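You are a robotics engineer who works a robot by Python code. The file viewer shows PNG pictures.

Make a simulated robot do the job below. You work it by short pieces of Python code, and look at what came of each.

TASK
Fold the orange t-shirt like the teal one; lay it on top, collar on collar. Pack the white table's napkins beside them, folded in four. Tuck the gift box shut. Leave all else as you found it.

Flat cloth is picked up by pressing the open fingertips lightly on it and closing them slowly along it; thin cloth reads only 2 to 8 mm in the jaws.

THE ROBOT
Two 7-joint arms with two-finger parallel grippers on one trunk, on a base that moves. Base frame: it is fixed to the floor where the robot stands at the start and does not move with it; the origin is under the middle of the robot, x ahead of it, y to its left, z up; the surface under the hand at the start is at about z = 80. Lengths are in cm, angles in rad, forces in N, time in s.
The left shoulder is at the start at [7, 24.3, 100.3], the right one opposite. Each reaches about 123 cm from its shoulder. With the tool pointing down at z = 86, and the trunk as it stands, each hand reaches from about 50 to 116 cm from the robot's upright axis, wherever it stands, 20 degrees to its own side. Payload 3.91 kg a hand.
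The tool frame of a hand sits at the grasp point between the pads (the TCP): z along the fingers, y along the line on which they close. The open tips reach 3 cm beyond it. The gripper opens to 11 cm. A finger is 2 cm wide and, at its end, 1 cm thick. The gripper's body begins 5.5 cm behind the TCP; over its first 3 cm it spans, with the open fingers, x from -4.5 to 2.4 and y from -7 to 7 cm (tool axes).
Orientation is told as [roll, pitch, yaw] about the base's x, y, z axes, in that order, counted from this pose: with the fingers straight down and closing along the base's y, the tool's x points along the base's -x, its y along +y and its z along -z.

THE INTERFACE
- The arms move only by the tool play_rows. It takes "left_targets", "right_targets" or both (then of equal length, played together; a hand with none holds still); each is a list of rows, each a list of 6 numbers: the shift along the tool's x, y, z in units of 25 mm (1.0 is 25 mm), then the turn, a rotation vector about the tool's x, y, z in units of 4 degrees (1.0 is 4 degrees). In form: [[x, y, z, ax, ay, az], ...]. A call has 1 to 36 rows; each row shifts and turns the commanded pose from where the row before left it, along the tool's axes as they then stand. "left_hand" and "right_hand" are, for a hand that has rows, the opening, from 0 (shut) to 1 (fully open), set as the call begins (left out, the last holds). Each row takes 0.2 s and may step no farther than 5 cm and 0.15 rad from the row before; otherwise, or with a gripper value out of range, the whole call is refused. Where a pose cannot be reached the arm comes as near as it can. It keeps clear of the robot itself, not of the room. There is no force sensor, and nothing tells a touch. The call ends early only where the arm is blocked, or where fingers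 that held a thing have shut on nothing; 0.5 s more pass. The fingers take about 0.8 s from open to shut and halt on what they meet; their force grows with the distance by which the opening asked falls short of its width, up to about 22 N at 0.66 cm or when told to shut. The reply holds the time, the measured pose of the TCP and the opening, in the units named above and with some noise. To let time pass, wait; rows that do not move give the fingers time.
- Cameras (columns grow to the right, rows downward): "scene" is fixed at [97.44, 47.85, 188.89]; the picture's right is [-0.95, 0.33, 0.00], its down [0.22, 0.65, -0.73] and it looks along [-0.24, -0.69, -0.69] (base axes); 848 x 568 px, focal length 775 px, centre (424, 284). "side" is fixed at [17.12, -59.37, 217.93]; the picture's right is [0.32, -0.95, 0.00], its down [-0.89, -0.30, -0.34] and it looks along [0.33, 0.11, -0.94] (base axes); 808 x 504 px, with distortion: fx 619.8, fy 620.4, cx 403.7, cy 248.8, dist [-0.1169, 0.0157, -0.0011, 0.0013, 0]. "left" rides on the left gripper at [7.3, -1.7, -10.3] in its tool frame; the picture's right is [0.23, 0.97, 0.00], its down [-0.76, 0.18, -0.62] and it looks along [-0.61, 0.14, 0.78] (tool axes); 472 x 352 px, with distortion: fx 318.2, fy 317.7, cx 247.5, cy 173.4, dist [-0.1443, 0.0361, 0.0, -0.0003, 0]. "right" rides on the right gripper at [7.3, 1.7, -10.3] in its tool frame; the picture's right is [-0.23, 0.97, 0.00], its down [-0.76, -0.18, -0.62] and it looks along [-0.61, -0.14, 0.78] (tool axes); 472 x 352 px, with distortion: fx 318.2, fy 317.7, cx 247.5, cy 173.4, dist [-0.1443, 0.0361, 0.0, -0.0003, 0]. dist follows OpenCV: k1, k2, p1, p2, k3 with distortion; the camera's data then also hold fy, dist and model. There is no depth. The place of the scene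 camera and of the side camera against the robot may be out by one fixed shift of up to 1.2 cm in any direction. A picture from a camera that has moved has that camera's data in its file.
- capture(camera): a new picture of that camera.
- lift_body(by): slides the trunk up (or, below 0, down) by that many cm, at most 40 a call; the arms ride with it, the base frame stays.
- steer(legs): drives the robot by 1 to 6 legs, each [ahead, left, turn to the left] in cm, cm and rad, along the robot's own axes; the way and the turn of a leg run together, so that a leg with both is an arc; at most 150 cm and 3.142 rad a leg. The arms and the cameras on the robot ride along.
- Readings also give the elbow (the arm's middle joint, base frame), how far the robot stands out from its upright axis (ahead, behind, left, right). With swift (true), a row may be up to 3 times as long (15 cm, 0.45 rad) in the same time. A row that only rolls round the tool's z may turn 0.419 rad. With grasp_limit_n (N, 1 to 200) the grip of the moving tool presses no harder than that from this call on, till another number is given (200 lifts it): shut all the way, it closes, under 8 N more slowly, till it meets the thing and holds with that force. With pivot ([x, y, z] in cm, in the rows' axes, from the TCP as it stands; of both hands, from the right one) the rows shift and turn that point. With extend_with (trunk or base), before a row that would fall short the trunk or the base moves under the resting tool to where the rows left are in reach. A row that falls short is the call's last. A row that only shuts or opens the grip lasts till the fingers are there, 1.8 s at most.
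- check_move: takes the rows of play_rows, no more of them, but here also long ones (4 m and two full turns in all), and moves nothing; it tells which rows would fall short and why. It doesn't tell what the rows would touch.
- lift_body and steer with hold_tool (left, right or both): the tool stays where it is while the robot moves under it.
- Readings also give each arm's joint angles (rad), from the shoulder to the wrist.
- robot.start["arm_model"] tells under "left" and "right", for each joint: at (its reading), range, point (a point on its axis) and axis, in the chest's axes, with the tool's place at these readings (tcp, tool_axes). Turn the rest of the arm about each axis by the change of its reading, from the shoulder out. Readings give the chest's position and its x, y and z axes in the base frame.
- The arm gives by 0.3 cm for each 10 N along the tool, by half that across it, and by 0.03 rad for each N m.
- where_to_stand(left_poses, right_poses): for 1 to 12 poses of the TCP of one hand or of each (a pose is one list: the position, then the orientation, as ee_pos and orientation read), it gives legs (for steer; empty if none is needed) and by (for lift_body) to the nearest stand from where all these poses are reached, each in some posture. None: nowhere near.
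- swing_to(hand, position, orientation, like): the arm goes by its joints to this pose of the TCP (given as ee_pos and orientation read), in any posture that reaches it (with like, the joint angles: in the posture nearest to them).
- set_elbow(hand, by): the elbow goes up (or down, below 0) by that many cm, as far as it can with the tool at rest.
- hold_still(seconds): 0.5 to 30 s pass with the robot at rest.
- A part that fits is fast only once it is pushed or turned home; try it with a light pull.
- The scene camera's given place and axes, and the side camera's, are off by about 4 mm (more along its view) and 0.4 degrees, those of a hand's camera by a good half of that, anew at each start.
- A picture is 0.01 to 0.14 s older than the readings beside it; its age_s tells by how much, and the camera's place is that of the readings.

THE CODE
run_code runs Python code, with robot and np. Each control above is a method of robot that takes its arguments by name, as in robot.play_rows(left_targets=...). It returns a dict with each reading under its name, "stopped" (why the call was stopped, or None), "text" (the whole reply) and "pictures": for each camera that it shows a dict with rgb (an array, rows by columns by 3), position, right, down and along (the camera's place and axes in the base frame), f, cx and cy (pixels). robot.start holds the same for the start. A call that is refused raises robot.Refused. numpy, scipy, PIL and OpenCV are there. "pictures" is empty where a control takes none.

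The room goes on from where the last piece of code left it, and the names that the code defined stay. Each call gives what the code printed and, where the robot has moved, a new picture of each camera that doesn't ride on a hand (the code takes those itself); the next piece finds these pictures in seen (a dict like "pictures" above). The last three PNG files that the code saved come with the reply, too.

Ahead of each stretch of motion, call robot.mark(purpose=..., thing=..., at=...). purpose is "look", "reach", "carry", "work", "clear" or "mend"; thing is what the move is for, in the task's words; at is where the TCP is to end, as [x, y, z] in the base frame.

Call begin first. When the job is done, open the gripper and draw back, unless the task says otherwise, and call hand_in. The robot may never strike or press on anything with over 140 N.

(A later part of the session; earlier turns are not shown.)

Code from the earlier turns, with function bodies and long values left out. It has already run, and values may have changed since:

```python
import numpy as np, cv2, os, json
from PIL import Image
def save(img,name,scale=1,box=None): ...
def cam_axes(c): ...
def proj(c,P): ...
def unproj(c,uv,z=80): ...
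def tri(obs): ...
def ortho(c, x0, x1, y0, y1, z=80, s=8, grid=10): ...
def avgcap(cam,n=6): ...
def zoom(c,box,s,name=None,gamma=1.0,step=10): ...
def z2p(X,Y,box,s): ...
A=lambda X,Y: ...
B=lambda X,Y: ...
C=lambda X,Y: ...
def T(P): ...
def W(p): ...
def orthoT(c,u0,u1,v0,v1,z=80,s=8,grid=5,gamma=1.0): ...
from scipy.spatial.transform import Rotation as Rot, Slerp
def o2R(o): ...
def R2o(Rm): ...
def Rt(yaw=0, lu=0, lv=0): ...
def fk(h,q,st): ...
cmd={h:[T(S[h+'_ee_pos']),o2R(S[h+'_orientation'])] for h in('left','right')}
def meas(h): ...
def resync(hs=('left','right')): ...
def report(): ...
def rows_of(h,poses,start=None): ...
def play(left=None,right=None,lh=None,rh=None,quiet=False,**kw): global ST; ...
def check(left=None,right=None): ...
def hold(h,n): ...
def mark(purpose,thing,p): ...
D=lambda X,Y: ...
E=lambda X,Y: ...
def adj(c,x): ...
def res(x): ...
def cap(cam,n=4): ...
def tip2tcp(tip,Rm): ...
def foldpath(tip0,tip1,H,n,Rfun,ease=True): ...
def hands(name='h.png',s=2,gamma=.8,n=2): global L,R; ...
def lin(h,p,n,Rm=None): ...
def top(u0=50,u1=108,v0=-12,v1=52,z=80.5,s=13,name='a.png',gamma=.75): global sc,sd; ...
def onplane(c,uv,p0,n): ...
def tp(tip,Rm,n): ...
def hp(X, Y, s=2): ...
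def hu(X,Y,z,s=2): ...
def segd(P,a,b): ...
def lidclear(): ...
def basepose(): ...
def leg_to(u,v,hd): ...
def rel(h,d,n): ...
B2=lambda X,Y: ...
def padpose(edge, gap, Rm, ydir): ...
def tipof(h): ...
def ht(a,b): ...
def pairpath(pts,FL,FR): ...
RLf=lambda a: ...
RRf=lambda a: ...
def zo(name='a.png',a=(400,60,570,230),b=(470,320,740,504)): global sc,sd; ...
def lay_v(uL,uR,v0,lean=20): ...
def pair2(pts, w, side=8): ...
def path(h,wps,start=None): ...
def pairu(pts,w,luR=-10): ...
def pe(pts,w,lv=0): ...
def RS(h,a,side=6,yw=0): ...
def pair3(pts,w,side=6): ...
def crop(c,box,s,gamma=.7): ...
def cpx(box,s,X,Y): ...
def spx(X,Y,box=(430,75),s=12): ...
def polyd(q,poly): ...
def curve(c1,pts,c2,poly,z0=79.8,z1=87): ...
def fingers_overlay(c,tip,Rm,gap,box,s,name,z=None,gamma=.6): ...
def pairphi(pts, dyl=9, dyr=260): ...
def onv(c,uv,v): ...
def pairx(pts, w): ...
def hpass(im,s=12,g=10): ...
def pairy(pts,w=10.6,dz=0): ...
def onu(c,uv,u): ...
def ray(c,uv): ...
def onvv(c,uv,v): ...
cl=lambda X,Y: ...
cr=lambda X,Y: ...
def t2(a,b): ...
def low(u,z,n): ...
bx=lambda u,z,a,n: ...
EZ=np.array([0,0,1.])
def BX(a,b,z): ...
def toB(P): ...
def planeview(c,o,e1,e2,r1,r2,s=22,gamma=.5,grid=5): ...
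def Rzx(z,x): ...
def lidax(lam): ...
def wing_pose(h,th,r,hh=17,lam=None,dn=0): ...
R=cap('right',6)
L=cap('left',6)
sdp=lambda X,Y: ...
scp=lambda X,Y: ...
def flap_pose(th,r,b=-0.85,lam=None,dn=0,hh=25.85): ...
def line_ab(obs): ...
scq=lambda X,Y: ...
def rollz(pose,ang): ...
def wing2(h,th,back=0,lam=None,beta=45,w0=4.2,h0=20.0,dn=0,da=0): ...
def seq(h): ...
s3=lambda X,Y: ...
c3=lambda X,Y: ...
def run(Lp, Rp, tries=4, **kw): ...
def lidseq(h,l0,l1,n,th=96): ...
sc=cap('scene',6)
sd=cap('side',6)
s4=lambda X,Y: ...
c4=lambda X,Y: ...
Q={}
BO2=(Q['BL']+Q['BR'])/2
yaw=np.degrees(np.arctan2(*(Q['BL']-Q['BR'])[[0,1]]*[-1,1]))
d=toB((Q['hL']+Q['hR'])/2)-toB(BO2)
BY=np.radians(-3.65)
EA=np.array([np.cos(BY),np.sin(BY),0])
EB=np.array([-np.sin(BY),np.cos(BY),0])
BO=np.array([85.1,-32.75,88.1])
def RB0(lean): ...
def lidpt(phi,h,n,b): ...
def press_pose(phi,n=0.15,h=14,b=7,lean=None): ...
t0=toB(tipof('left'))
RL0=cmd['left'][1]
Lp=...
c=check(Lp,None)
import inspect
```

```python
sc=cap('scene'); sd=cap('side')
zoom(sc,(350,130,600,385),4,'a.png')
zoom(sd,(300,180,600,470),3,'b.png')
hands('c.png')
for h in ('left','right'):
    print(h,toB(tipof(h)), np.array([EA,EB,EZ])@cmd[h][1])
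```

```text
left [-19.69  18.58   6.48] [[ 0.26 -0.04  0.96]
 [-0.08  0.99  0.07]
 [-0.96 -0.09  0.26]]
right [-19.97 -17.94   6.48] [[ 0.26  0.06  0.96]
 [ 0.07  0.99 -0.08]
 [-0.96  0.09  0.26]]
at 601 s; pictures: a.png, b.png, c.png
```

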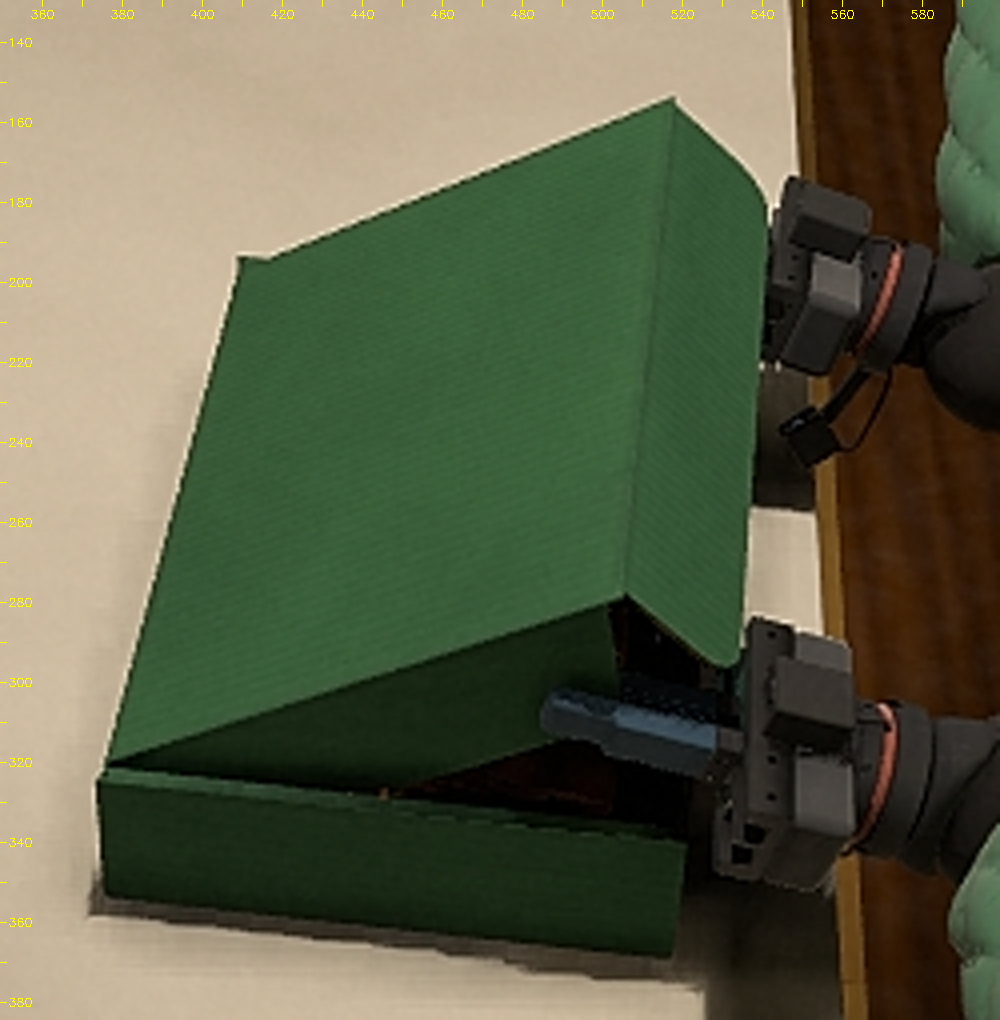

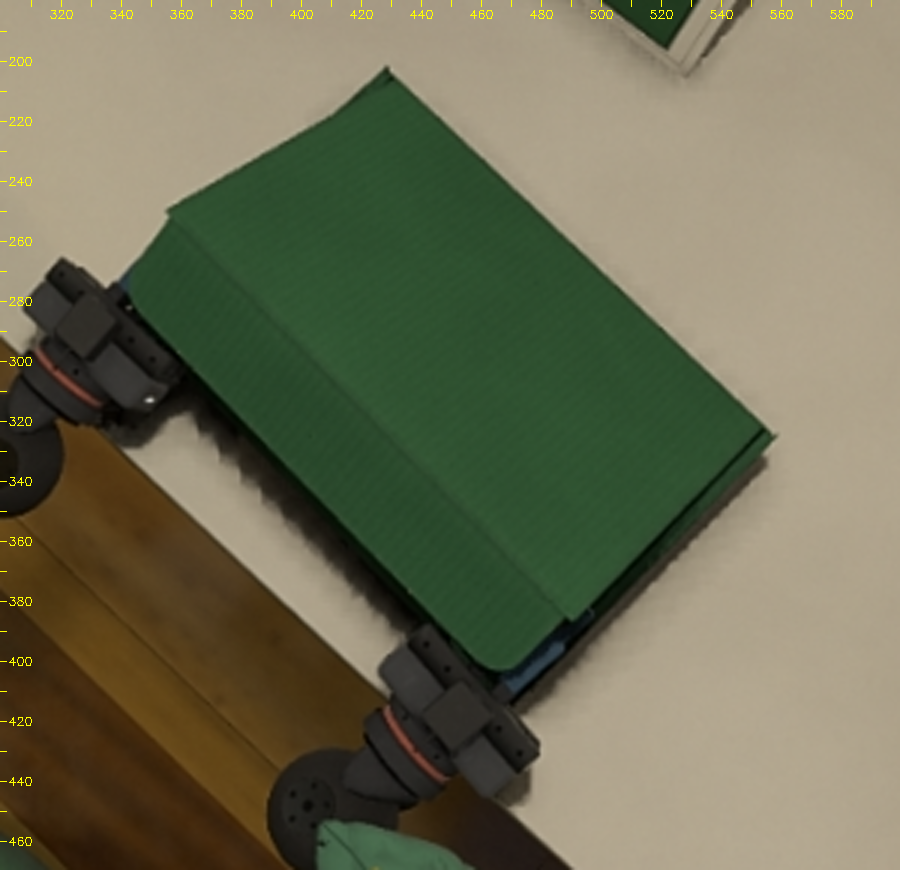

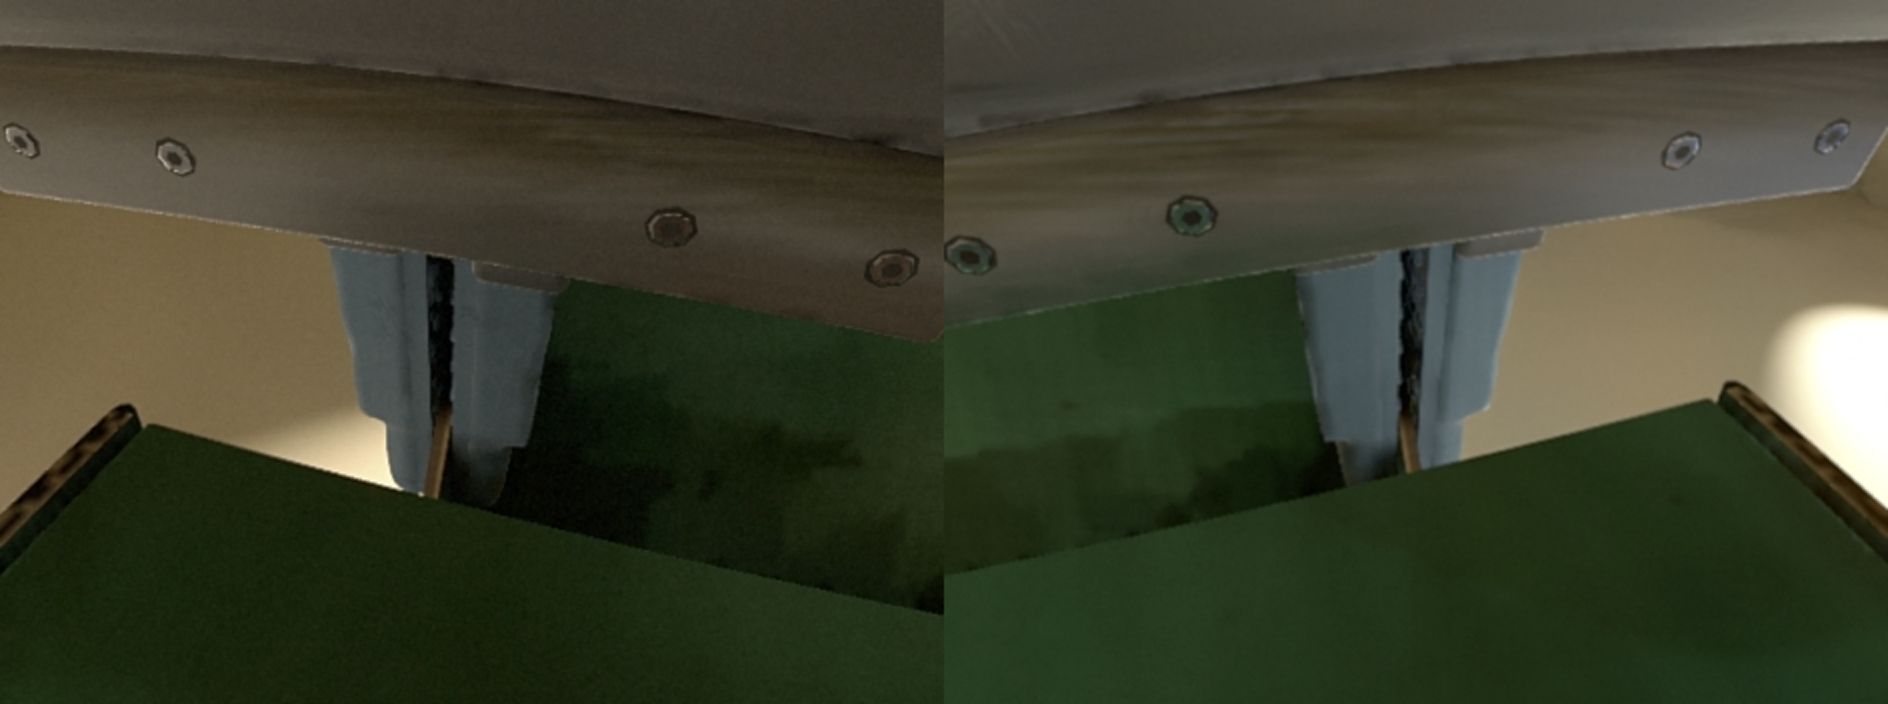

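```python
am=robot.start['arm_model']['left']
print(am.keys() if isinstance(am,dict) else type(am))
print(am)
t0=toB(tipof('left')); RL0=cmd['left'][1].copy()
def yawR(Rm,deg): return Rot.from_rotvec(np.radians(deg)*EZ).as_matrix()@Rm
cands={
 'A':[tp(BX(t0[0]-4.2,t0[1]+.4,t0[2]-.1),RL0,3),tp(BX(-23.5,25.5,7.5),yawR(RB0(-92),-10),3),tp(BX(-19.5,27,14),yawR(RB0(-55),-10),5),tp(BX(-14.5,17,16),RB0(-15),5),press_pose(60,2.5)+(5,)],
}
for k,w in cands.items():
    P=path('left',w); print(k,len(P),check(P,None))
```

```text
dict_keys(['at', 'range', 'point', 'axis', 'slides', 'tcp', 'tool_axes'])
{'at': [1.83801, 0.53128, -1.50988, 1.75964, 1.82963, -1.71374, 1.25402], 'range': [[-1.15192, 2.96706], [-0.40143, 2.56563], [-2.56563, 2.56563], [0.03491, 2.51327], [-2.86234, 2.86234], [-2.00713, 2.00713], [-3.00197, 3.00197]], 'point': [[6.16, 15.91, 0.08], [6.16, 24.57, 0.05], [19.62, 32.8, 3.83], [52.77, 48.82, 13.39], [61.01, 35.06, 16.8], [71.4, 3.15, 21.95], [71.48, 3.13, 16.45]], 'axis': [[0.0, -1.0, 0.0032], [-0.2721, 0.0031, 0.9623], [-0.8296, -0.5074, -0.233], [0.3013, -0.0555, -0.9519], [-0.306, 0.9399, -0.1517], [-0.9501, -0.3116, -0.0137], [-0.0159, 0.0045, 0.9999]], 'slides': [False, False, False, False, False, False, False], 'tcp': [71.7, 3.07, 2.95], 'tool_axes': [[-0.9999, -0.0001, -0.0159], [-0.0001, 1.0, -0.0045], [0.0159, -0.0045, -0.9999]]}
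A 21 every row is in reach
at 601 s; pictures: scene, side
```

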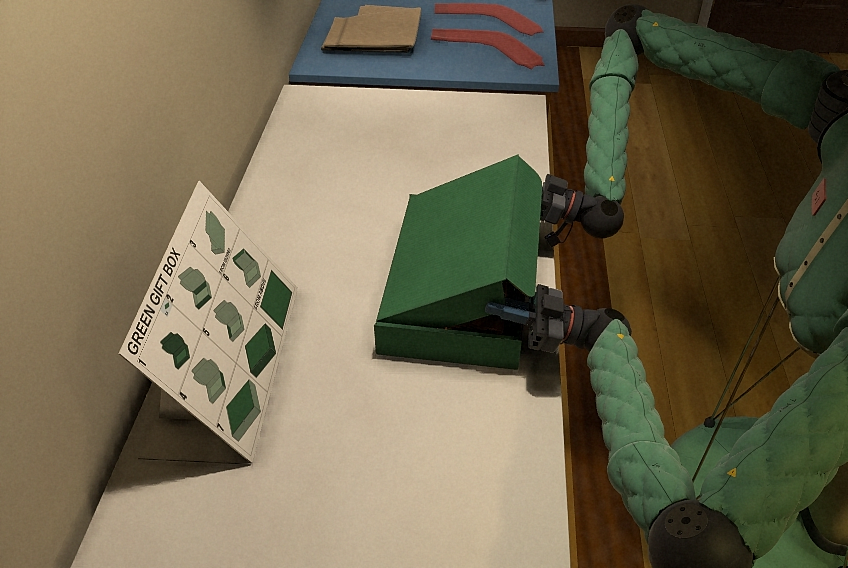

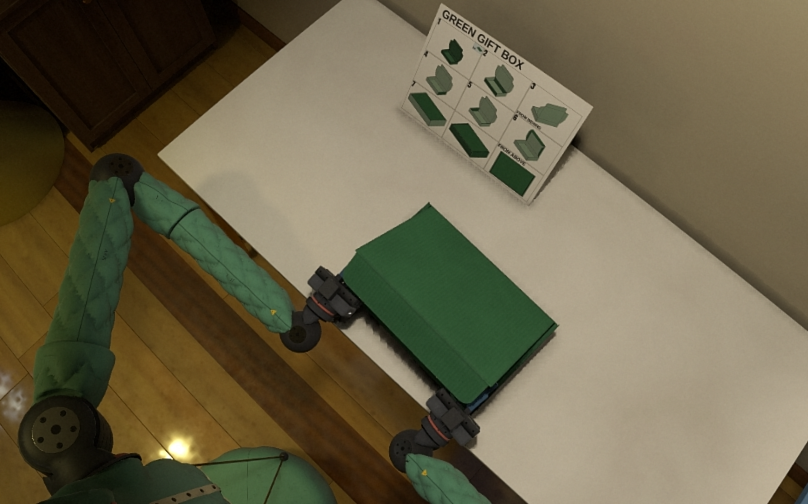

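```python
from scipy.spatial import cKDTree
def boxpts(x,y,z,d=.5):
    g=[np.linspace(a,b,max(2,int(abs(b-a)/d)+1)) for a,b in (x,y,z)]
    G=np.stack(np.meshgrid(*g,indexing='ij'),-1).reshape(-1,3)
    e=np.zeros(len(G),bool)
    for i,(a,b) in enumerate((x,y,z)): e|=np.isclose(G[:,i],a)|np.isclose(G[:,i],b)
    return G[e]
def handparts(h,gap):
    s=-1 if h=='left' else 1; g=gap/2
    fing=np.vstack([boxpts((-1,1),(k*g,k*(g+1)),(1,3),.3) for k in(1,-1)]+[boxpts((-1.1,1.1),(k*g,k*(g+1.9)),(-5.5,1),.4) for k in(1,-1)])
    body=boxpts((-4.5,2.4),(-7,7),(-13,-5.5),.6)
    cam=boxpts((5,9.8),(s*1.7-2.6,s*1.7+2.6),(-13.5,-8.5),.6)
    wr=boxpts((-4.5,4.5),(-4.5,4.5),(-23.5,-13),1)
    return dict(fing=fing,body=body,cam=cam,wrist=wr)
def boxmodel(phi,fold,d=.25):
    up,nr=lidax(-phi); P={}
    hs=np.arange(0,25.9,d); bs=np.arange(-18.8,18.81,d)
    H,B=np.meshgrid(hs,bs); P['lid']=(BO+.15*EZ+H[...,None]*up+B[...,None]*EB+.15*nr).reshape(-1,3)
    f=np.radians(fold); fd=np.cos(f)*up-np.sin(f)*nr; fn=np.cos(f)*nr+np.sin(f)*up
    S,B=np.meshgrid(np.arange(0,6.85,d),np.arange(-18.1,18.11,d)); P['flap']=(BO+.15*EZ+25.85*up+S[...,None]*fd+B[...,None]*EB+.15*fn).reshape(-1,3)
    H,S=np.meshgrid(np.arange(2,25,d),np.arange(0,6.8,d)); P['wing']=np.vstack([(BO+.15*EZ+H[...,None]*up-S[...,None]*nr+k*18.8*EB).reshape(-1,3) for k in(1,-1)])
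    w=boxpts((-26.55,0),(-19.9,19.9),(-8.1,0),d); w=w[(w[:,2]<-.01)|(np.abs(w[:,1])>19)|(w[:,0]<-26.1)]
    P['wall']=BO+w@np.array([EA,EB,EZ])
    return {k:cKDTree(v) for k,v in P.items()}
def clear(h,P,gap,M,every=1):
    hp_=handparts(h,gap)
    for i,(p,Rm) in enumerate(P):
        if i%every: continue
        out=[]
        for k,v in hp_.items():
            X=p+v@Rm.T; best=min((t.query(X)[0].min(),n) for n,t in M.items())
            out.append('%s %.1f(%s) z%.1f'%(k,best[0],best[1],X[:,2].min()-80))
        print(i,toB(p+3*Rm[:,2]).round(1),' | '.join(out))
M=boxmodel(60,73)
clear('left',path('left',cands['A']),2.5,M)
```

```text
0 [-21.1  18.6   6.4] fing 0.9(wing) z11.0 | body 2.5(flap) z7.5 | cam 2.9(wall) z0.8 | wrist 8.7(wall) z3.0
1 [-23.   18.7   6.4] fing 1.1(wing) z11.0 | body 4.3(flap) z7.5 | cam 4.8(wall) z0.8 | wrist 10.5(wall) z3.0
2 [-23.9  19.    6.4] fing 1.0(wing) z11.0 | body 5.2(flap) z7.5 | cam 5.7(wall) z0.8 | wrist 11.4(wall) z3.0
3 [-23.8  20.7   6.4] fing 0.1(wing) z11.7 | body 5.4(flap) z8.8 | cam 6.8(wall) z1.8 | wrist 12.2(wall) z5.0
4 [-23.7  23.7   6.9] fing 2.3(wing) z12.9 | body 5.6(flap) z10.7 | cam 7.9(wall) z3.4 | wrist 13.0(wall) z7.5
5 [-23.5  25.5   7.5] fing 4.1(wing) z14.2 | body 6.1(flap) z12.6 | cam 9.3(wall) z5.2 | wrist 14.0(flap) z10.2
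6 [-23.   25.9   8.4] fing 4.5(wing) z15.5 | body 5.8(flap) z14.9 | cam 10.1(wall) z7.8 | wrist 13.7(flap) z13.5
7 [-22.2  26.3   9.8] fing 5.0(wing) z17.0 | body 5.6(flap) z17.5 | cam 10.0(flap) z10.9 | wrist 13.5(flap) z17.1
8 [-21.3  26.6  11.5] fing 5.2(lid) z18.7 | body 6.2(flap) z20.3 | cam 9.9(flap) z14.4 | wrist 13.8(flap) z20.9
9 [-20.4  26.9  13. ] fing 5.4(lid) z20.2 | body 7.3(flap) z22.9 | cam 10.5(flap) z17.8 | wrist 14.5(flap) z24.5
10 [-19.5  27.   14. ] fing 5.7(lid) z21.3 | body 8.0(flap) z25.0 | cam 11.3(flap) z20.7 | wrist 15.5(flap) z27.6
11 [-18.6  26.4  14.6] fing 5.4(lid) z21.9 | body 7.8(lid) z26.7 | cam 11.4(flap) z23.4 | wrist 15.6(lid) z30.3
12 [-17.6  24.6  15.2] fing 4.7(lid) z22.6 | body 7.8(flap) z28.3 | cam 10.8(lid) z26.0 | wrist 15.2(flap) z32.8
13 [-16.5  22.   15.6] fing 4.3(lid) z23.2 | body 8.6(flap) z29.7 | cam 10.7(flap) z28.5 | wrist 15.3(flap) z35.1
14 [-15.4  19.3  16. ] fing 5.0(lid) z23.6 | body 9.8(lid) z30.9 | cam 11.3(flap) z30.8 | wrist 16.1(flap) z37.0
15 [-14.5  17.   16. ] fing 5.6(lid) z23.8 | body 10.9(lid) z31.7 | cam 12.2(flap) z32.7 | wrist 17.1(flap) z38.4
16 [-13.5  14.8  15.4] fing 5.7(lid) z23.3 | body 11.3(lid) z31.4 | cam 12.1(flap) z33.1 | wrist 17.3(flap) z38.4
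17 [-12.4  12.6  13.9] fing 5.0(lid) z21.9 | body 11.1(lid) z30.3 | cam 11.4(flap) z32.6 | wrist 16.8(lid) z37.6
18 [-11.4  10.4  12.1] fing 4.0(lid) z20.2 | body 10.6(lid) z28.7 | cam 10.5(flap) z31.7 | wrist 16.2(lid) z36.2
19 [-10.6   8.5  10.4] fing 3.0(lid) z18.4 | body 10.1(lid) z26.5 | cam 9.9(lid) z30.3 | wrist 16.0(lid) z34.0
20 [-10.    7.    9.2] fing 2.3(lid) z17.1 | body 9.8(lid) z24.8 | cam 10.1(lid) z29.5 | wrist 16.2(lid) z32.2
at 601 s; pictures: none, as the robot has not moved
```

```python
im=planeview(sc,BO+18.7*EB,EA,EZ,(3,-36),(18,-10),s=28,gamma=.45,grid=2)
Image.fromarray(im).save('a.png')
```

```text
at 601 s; pictures: a.png
```

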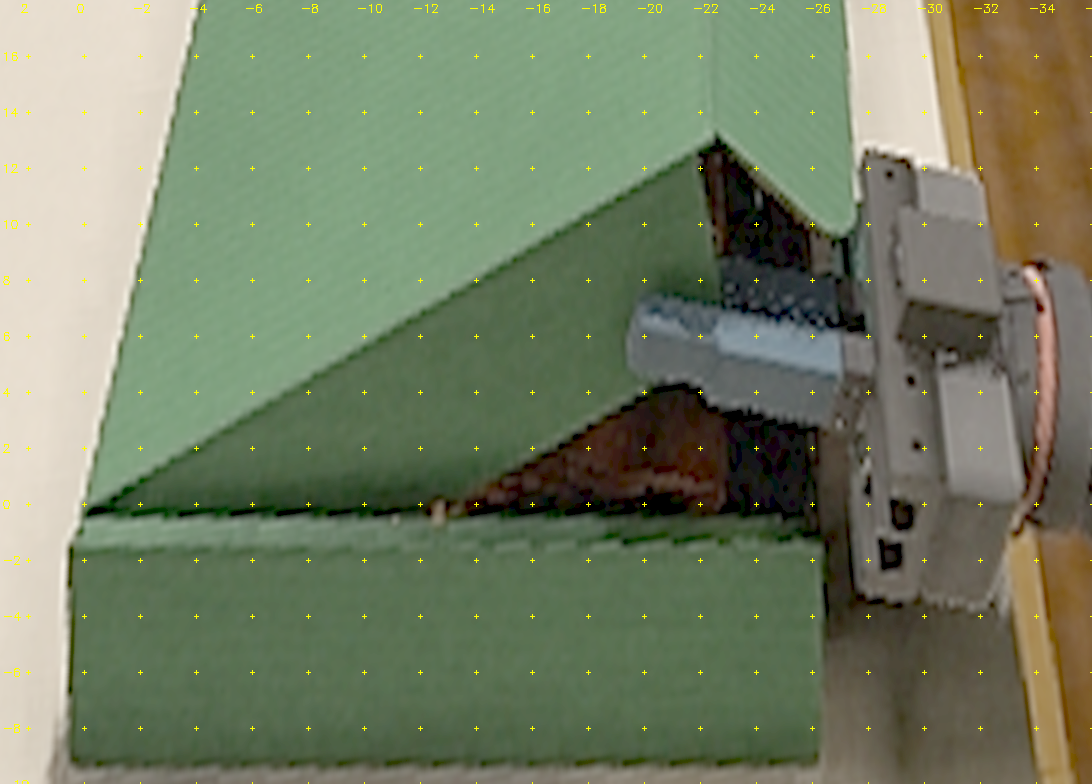

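```python
w=[tp(BX(t0[0]-.3,t0[1],t0[2]),RL0,2),tp(BX(t0[0]-4.7,t0[1]+.3,t0[2]),RL0,3),tp(BX(-24.0,25.5,7.5),yawR(RB0(-92),-12),3),tp(BX(-19.5,27,14),yawR(RB0(-55),-10),5),tp(BX(-14.5,17,16),RB0(-15),5),press_pose(60,2.0)+(5,)]
P=path('left',w); c=check(P,None); print(c)
if 'every row' in c:
    mark('reach','gift box lid',P[-1][0])
    run(P,None,lh=2.5)
    sc=cap('scene'); sd=cap('side')
    im=planeview(sc,BO+18.7*EB,EA,EZ,(3,-36),(18,-10),s=28,gamma=.45,grid=2)
    Image.fromarray(im).save('a.png')
    zoom(sd,(300,180,600,470),3,'b.png')
    hands('c.png')
```

```text
every row is in reach
left p [ 75.83 -25.06  99.76] err [-0.02  0.08 -0.02] rot err [ 0.29  0.18 -0.07] gap 2.48 elb [ 51.62  17.07 124.  ] q [ 1.83  0.53 -1.81  1.57  1.93 -1.55  1.01]
right p [ 61.33 -49.16  93.79] err [ 0.17 -0.2  -0.03] rot err [-0.07 -0.21  0.13] gap 0.26 elb [ 34.79 -91.9  109.  ] q [ 1.52  0.82 -2.08  2.29 -0.64 -1.72  2.01]
t 606.9 stopped None chest [ -5.17 -26.99 112.47]
at 607 s; pictures: scene, side, a.png, b.png, c.png
```

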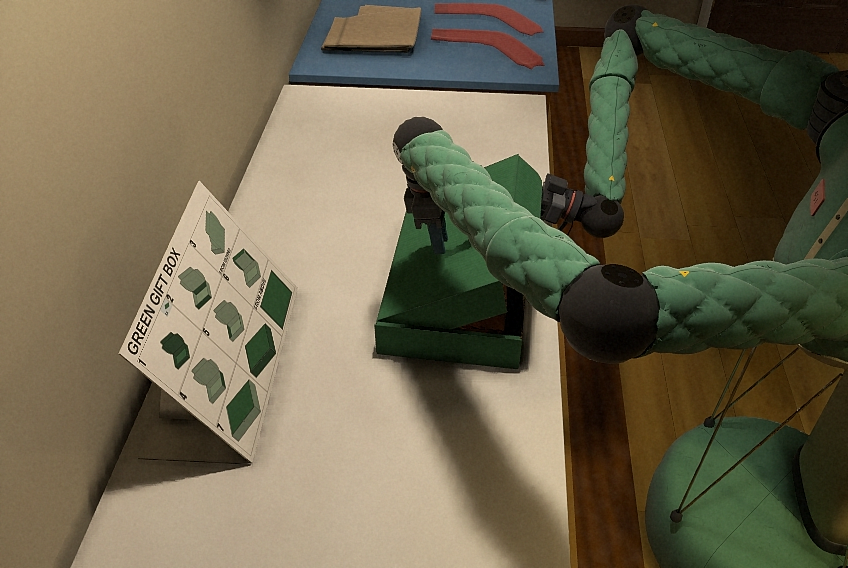

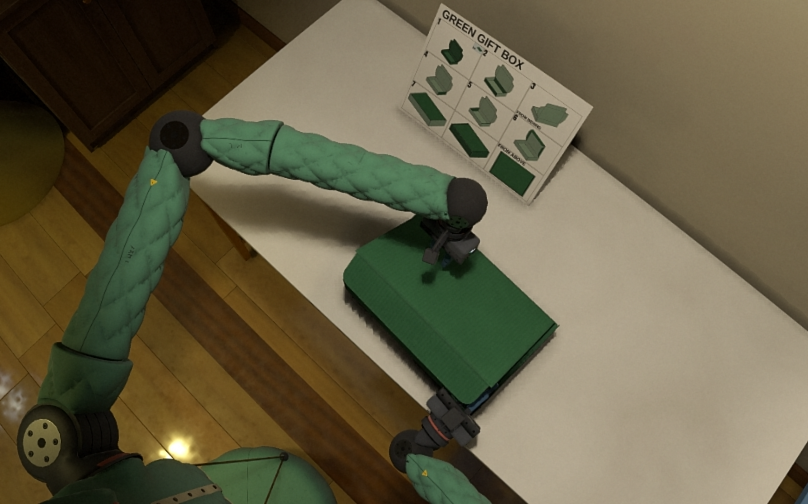

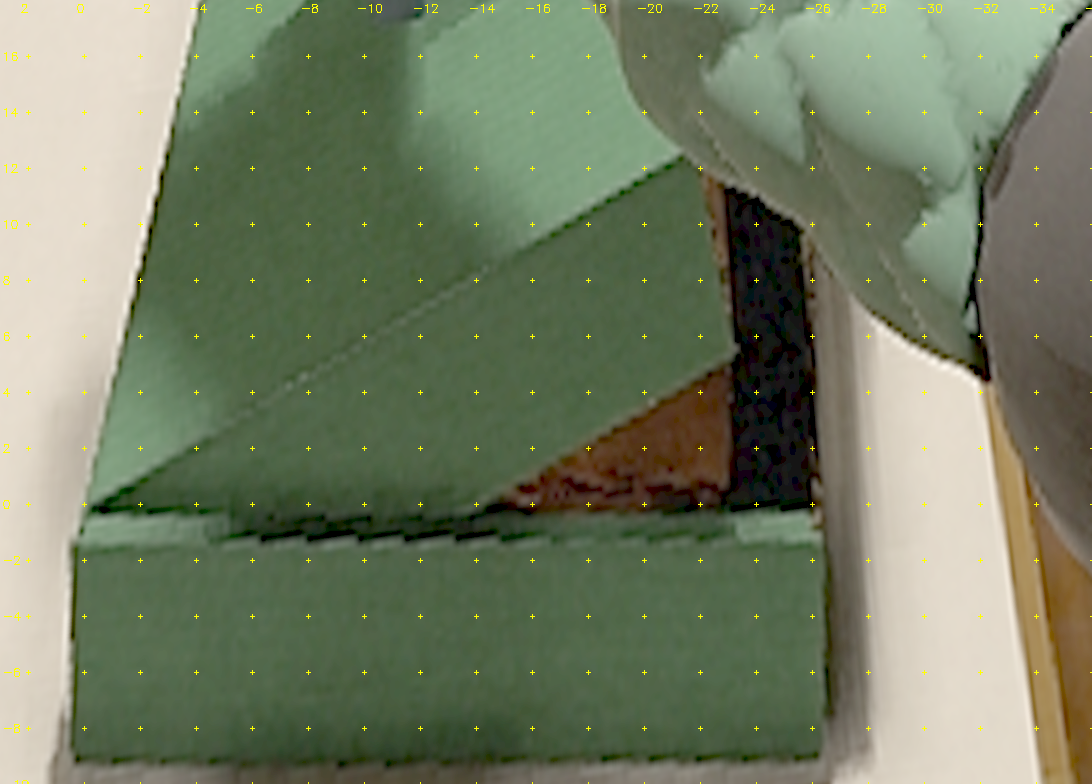

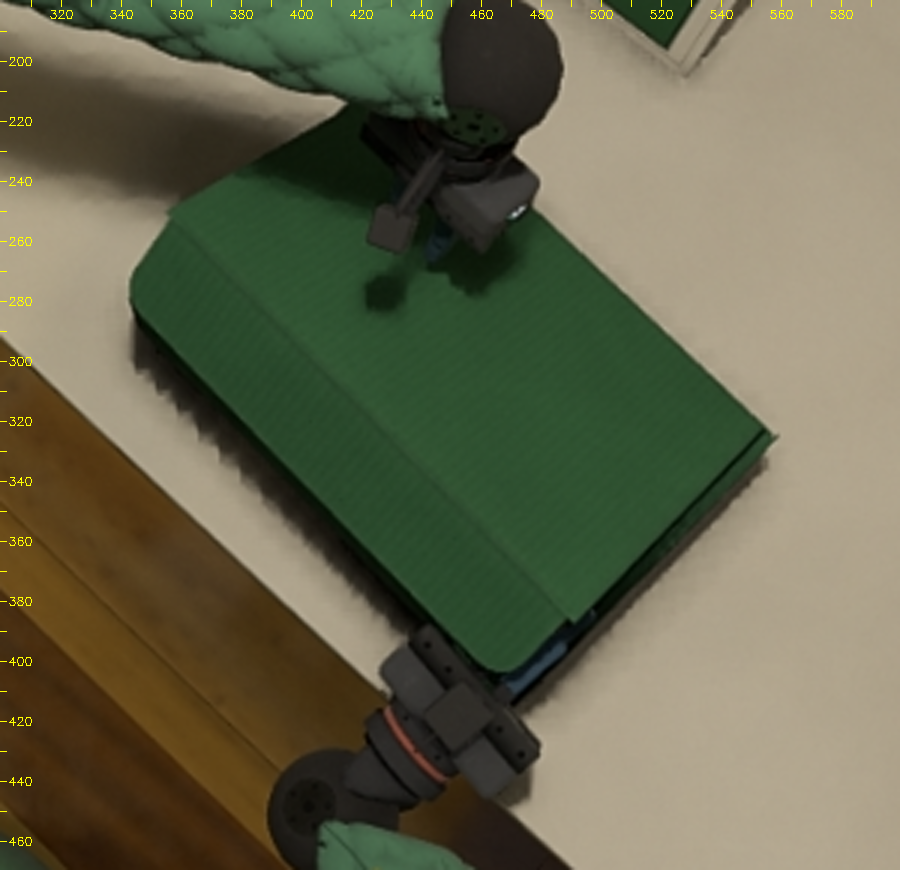

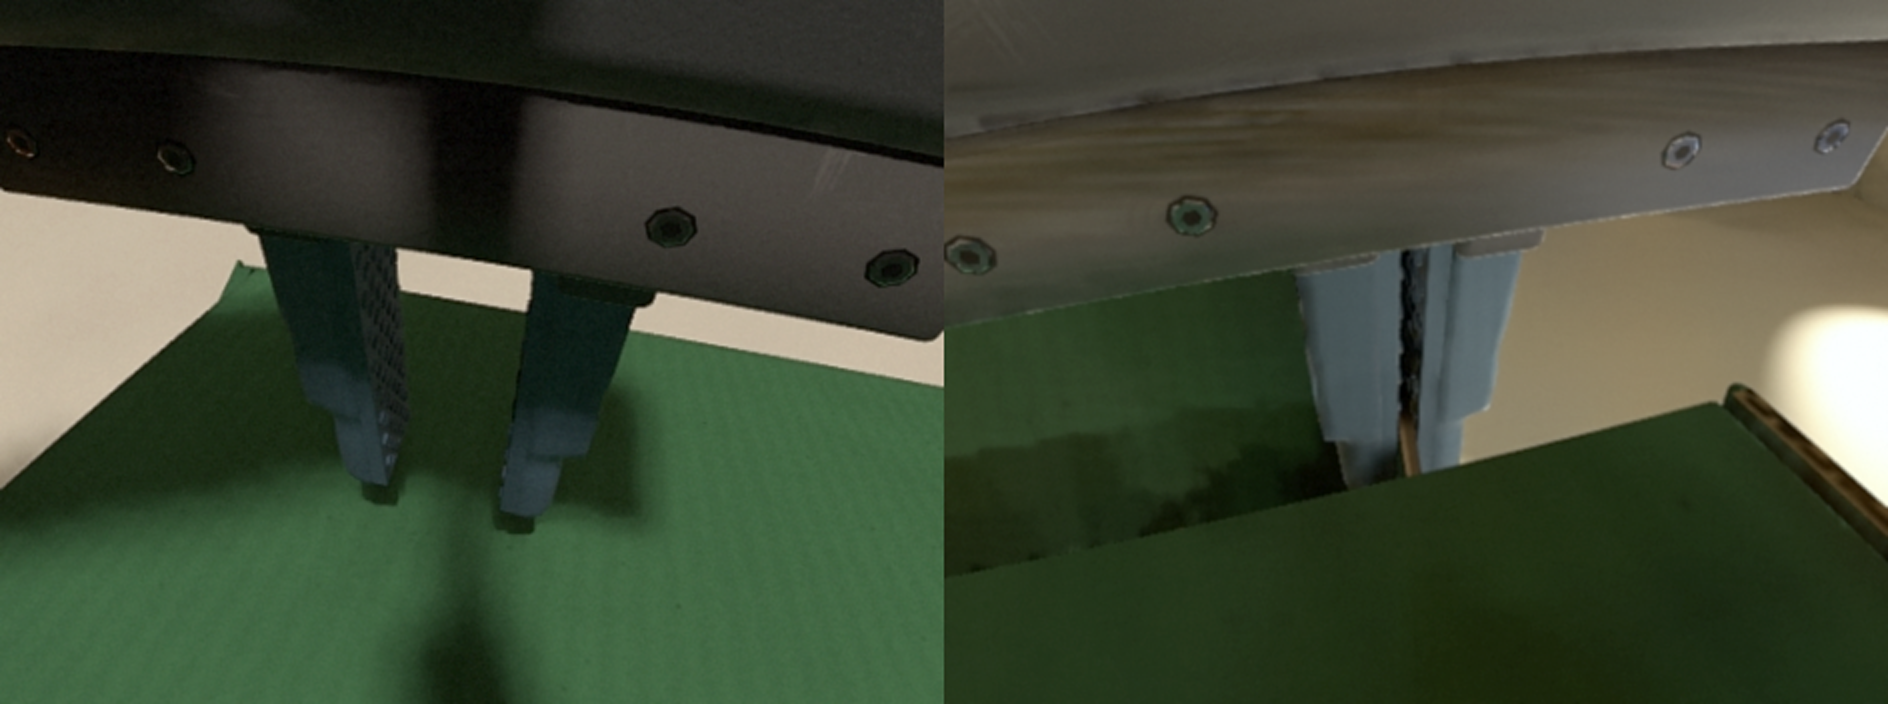

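```python
P=path('left',[press_pose(60,0.2)+(3,)])
mark('reach','gift box lid',P[-1][0]); play(P,None,quiet=True)
t1=toB(tipof('right')); RR0=cmd['right'][1].copy()
w=[tp(BX(t1[0]-.3,t1[1],t1[2]),RR0,2),tp(BX(-29.3,t1[1]+.3,t1[2]-.1),RR0,4),tp(BX(-31,-11,5.8),RB0(-95),3),tp(BX(-31,-3,5.0),RB0(-87),4)]
Pr=path('right',w); c=check(None,Pr); print(c)
clear('right',Pr,2.0,M,2)
if 'every row' in c:
    mark('reach','gift box front flap',Pr[-1][0])
    run(None,Pr,rh=2.0)
    sc=cap('scene'); sd=cap('side')
    im=planeview(sc,BO+18.7*EB,EA,EZ,(3,-36),(18,-10),s=28,gamma=.45,grid=2)
    Image.fromarray(im).save('a.png')
    zoom(sd,(300,180,600,470),3,'b.png')
    hands('c.png')
```

```text
every row is in reach
0 [-20.1 -17.9   6.5] fing 0.1(wing) z11.1 | body 1.4(flap) z7.6 | cam 1.8(wall) z0.9 | wrist 7.5(wall) z3.1
2 [-21.7 -18.    6.5] fing 0.0(wing) z11.1 | body 2.9(flap) z7.5 | cam 3.4(wall) z0.8 | wrist 9.1(wall) z3.1
4 [-27.5 -17.9   6.4] fing 1.1(flap) z11.0 | body 8.5(wall) z7.5 | cam 9.2(wall) z0.8 | wrist 14.9(wall) z3.0
6 [-30.  -16.2   6.2] fing 3.0(flap) z11.3 | body 11.2(flap) z8.3 | cam 12.6(wall) z1.3 | wrist 18.0(wall) z4.3
8 [-31.  -11.    5.8] fing 4.1(flap) z12.1 | body 12.3(flap) z10.1 | cam 15.1(wall) z2.7 | wrist 19.8(flap) z7.1
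10 [-31.1  -6.6   5.4] fing 4.2(flap) z12.3 | body 12.2(flap) z10.8 | cam 15.8(wall) z3.4 | wrist 19.7(flap) z8.5
12 [-31.  -3.   5.] fing 4.4(flap) z12.1 | body 11.9(flap) z11.1 | cam 16.2(wall) z3.9 | wrist 19.4(flap) z9.4
left p [ 74.99 -24.91  98.18] err [ 0.04  0.17 -0.04] rot err [ 0.24  0.18 -0.18] gap 2.48 elb [ 51.6   17.61 123.3 ] q [ 1.81  0.54 -1.82  1.6   1.92 -1.53  1.03]
right p [ 51.23 -33.65  93.21] err [ 0.24 -0.07 -0.05] rot err [ 0.05 -0.21 -0.2 ] gap 1.95 elb [ 41.99 -81.03  98.7 ] q [ 1.29  0.56 -1.81  2.46 -0.39 -1.92  1.64]
t 611.0 stopped None chest [ -5.14 -26.86 112.61]
at 611 s; pictures: scene, side, a.png, b.png, c.png
```

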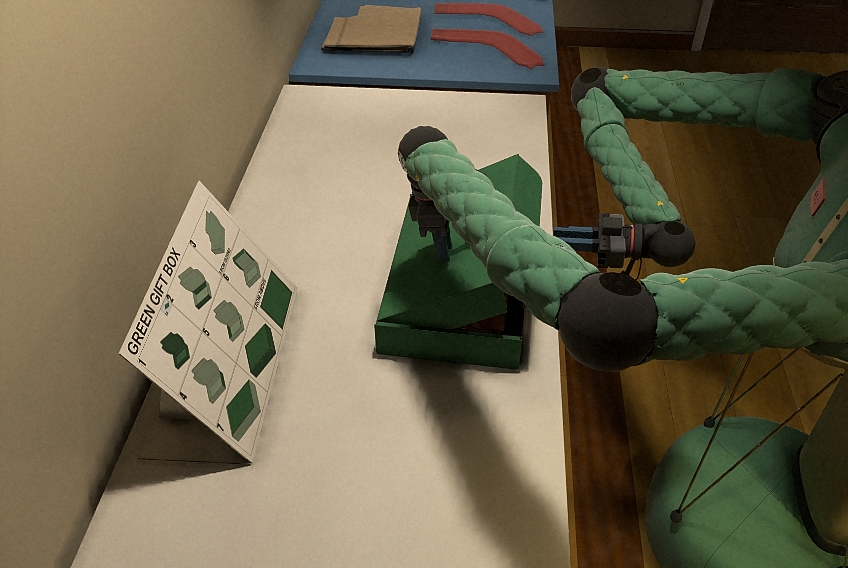

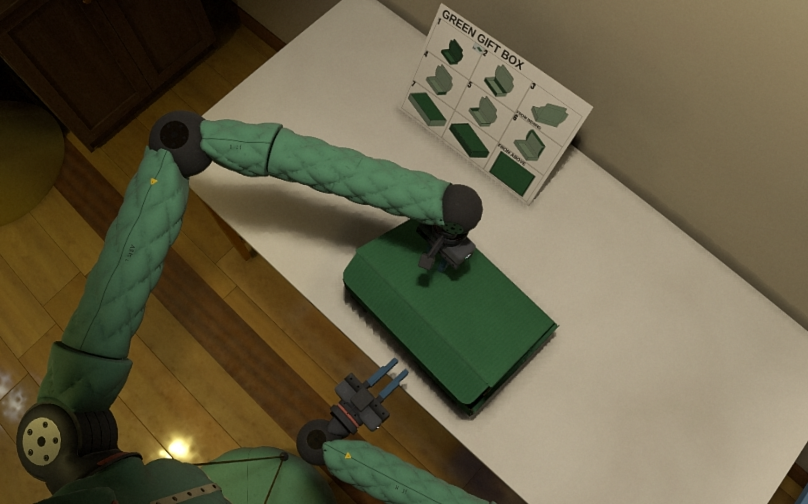

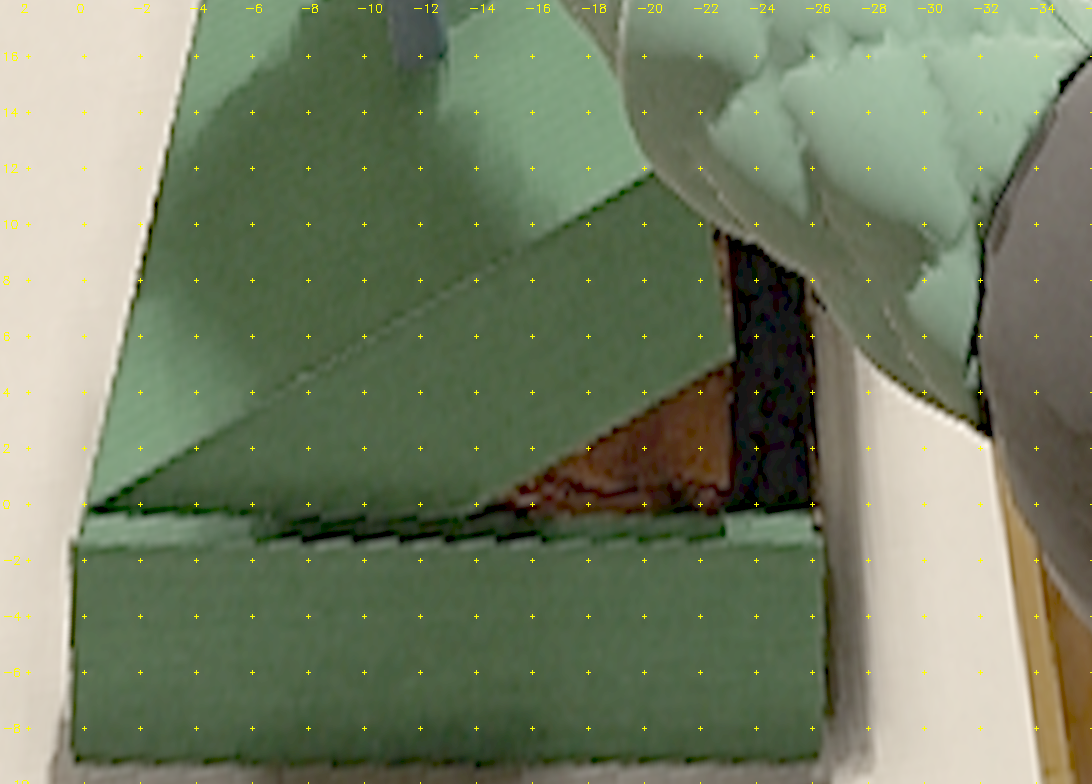

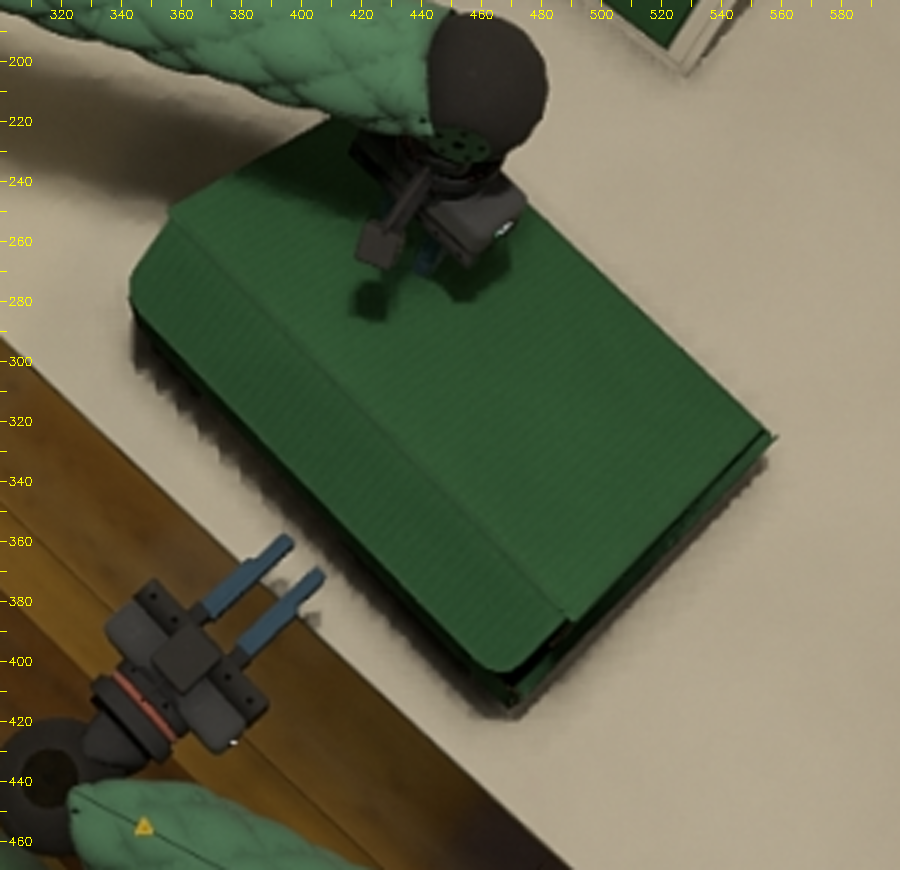

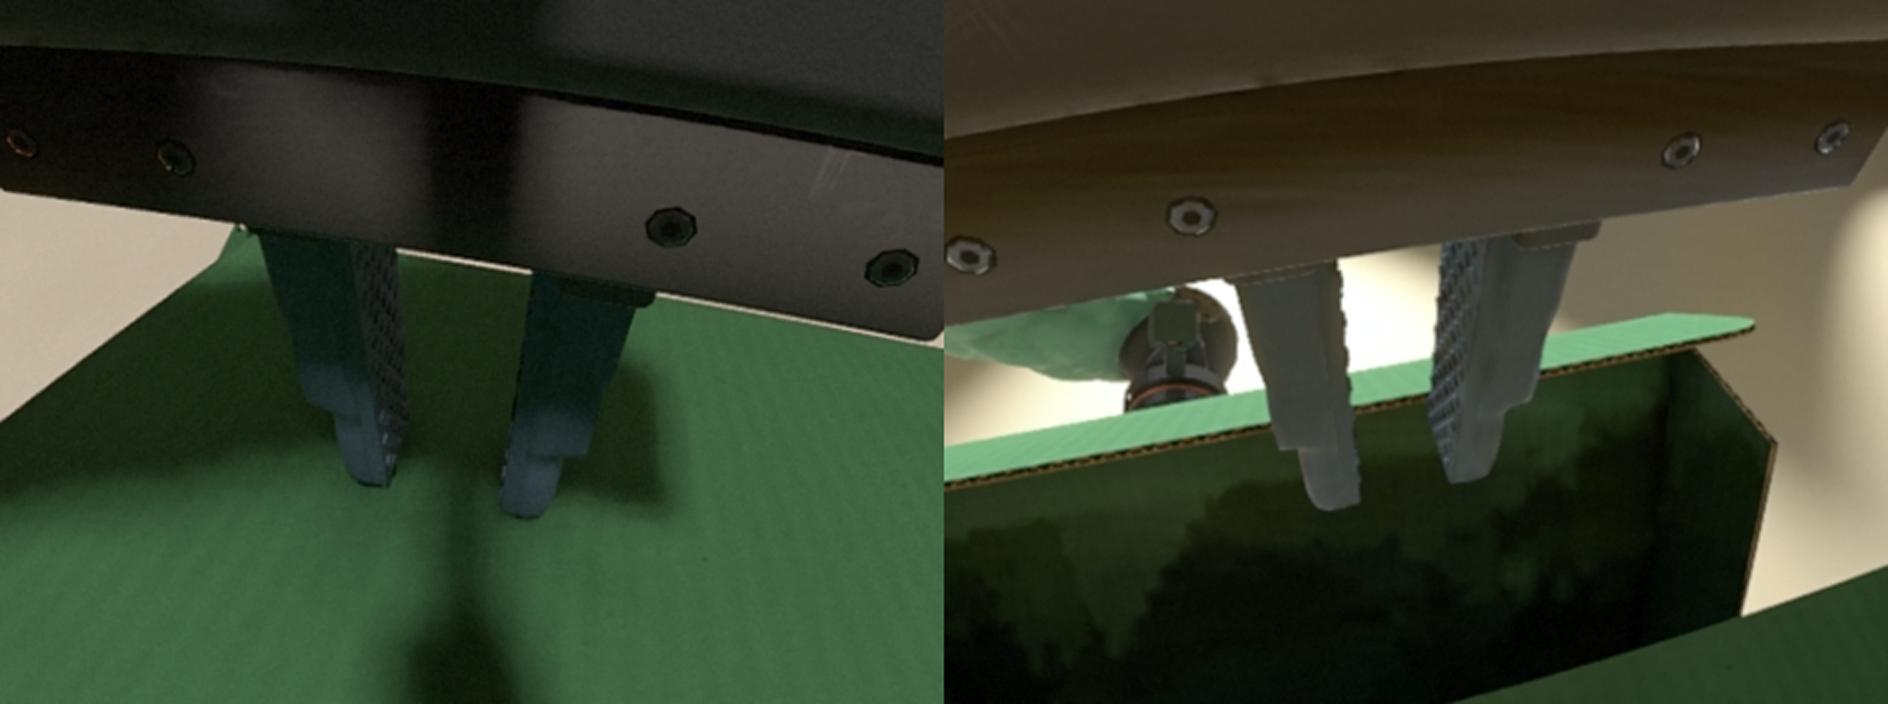

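```python
def flapgeo(phi,fold):
    up,nr=lidax(-phi); f=np.radians(fold); fd=np.cos(f)*up-np.sin(f)*nr; fn=np.cos(f)*nr+np.sin(f)*up
    return BO+.15*EZ+25.85*up,fd,fn
def edges(phi,fold,da=0):
    H,fd,fn=flapgeo(phi,fold); t=np.linspace(-1,1,60)[:,None]; s=(t+1)/2
    up,nr=lidax(-phi)
    E=[H+.15*(fn+nr)/1.3+18.7*t*EB,H+6.8*fd+.15*fn+16*t*EB,BX(-26.5,0,0)+19.9*t*EB,BX(-26.5,0,-8.1)+19.9*t*EB]
    for k in(1,-1):
        E+=[BO+.15*EZ+.15*nr+25.85*s*up+k*18.8*EB,BX(0,k*19.9,0)-26.5*s*EA,BX(-26.5,k*19.9,0)-8.1*s*EZ,H+.15*fn+5*s*fd+k*18.1*EB]
    return [e+da*EA for e in E]
def overlay(c,E,box=None,s=3,gamma=.6,flip=False):
    h,w=c['rgb'].shape[:2]; x0,y0,x1,y1=box or (0,0,w,h)
    im=cv2.resize(c['rgb'][y0:y1,x0:x1],None,fx=s,fy=s,interpolation=cv2.INTER_CUBIC); im=(255*(im/255.)**gamma).astype(np.uint8).copy()
    for e in E:
        X=W(e); d=(X-np.array(c['position'])); z=d@np.array(c['along']); ok=z>.55*np.linalg.norm(d,axis=1)
        for u,v in proj(c,X)[ok]:
            cv2.circle(im,(int((u-x0+.5)*s),int((v-y0+.5)*s)),1,(255,60,255),-1)
    return im[::-1,::-1] if flip else im
def views(phi,fold,da=0):
    global sc,sd,R,L
    sc=cap('scene'); sd=cap('side'); R=cap('right',2); E=edges(phi,fold,da)
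    Image.fromarray(overlay(sc,E,(360,140,600,385),4)).save('a.png')
    Image.fromarray(overlay(sd,E,(320,190,580,440),4)).save('b.png')
    Image.fromarray(overlay(R,E,None,3,flip=True)).save('c.png')
P=[press_pose(p,0.2) for p in (61,63,65.5,68,70,71)]
c=check(P,None); print(c)
if 'every row' in c:
    mark('work','gift box lid',P[-1][0]); play(P,None)
    views(71,73)
```

```text
every row is in reach
left p [ 73.25 -24.79  96.07] err [0.   0.19 0.06] rot err [-0.11  0.03 -0.26] gap 2.41 elb [ 50.45  19.94 123.7 ] q [ 1.83  0.59 -1.85  1.75  1.74 -1.39  1.13]
right p [ 51.22 -33.67  93.2 ] err [ 0.24 -0.09 -0.06] rot err [ 0.05 -0.21 -0.03] gap 1.95 elb [ 41.94 -81.16  98.7 ] q [ 1.29  0.56 -1.8   2.46 -0.39 -1.92  1.64]
t 612.6 stopped None chest [ -5.19 -26.87 112.48]
at 613 s; pictures: scene, side, a.png, b.png, c.png
```

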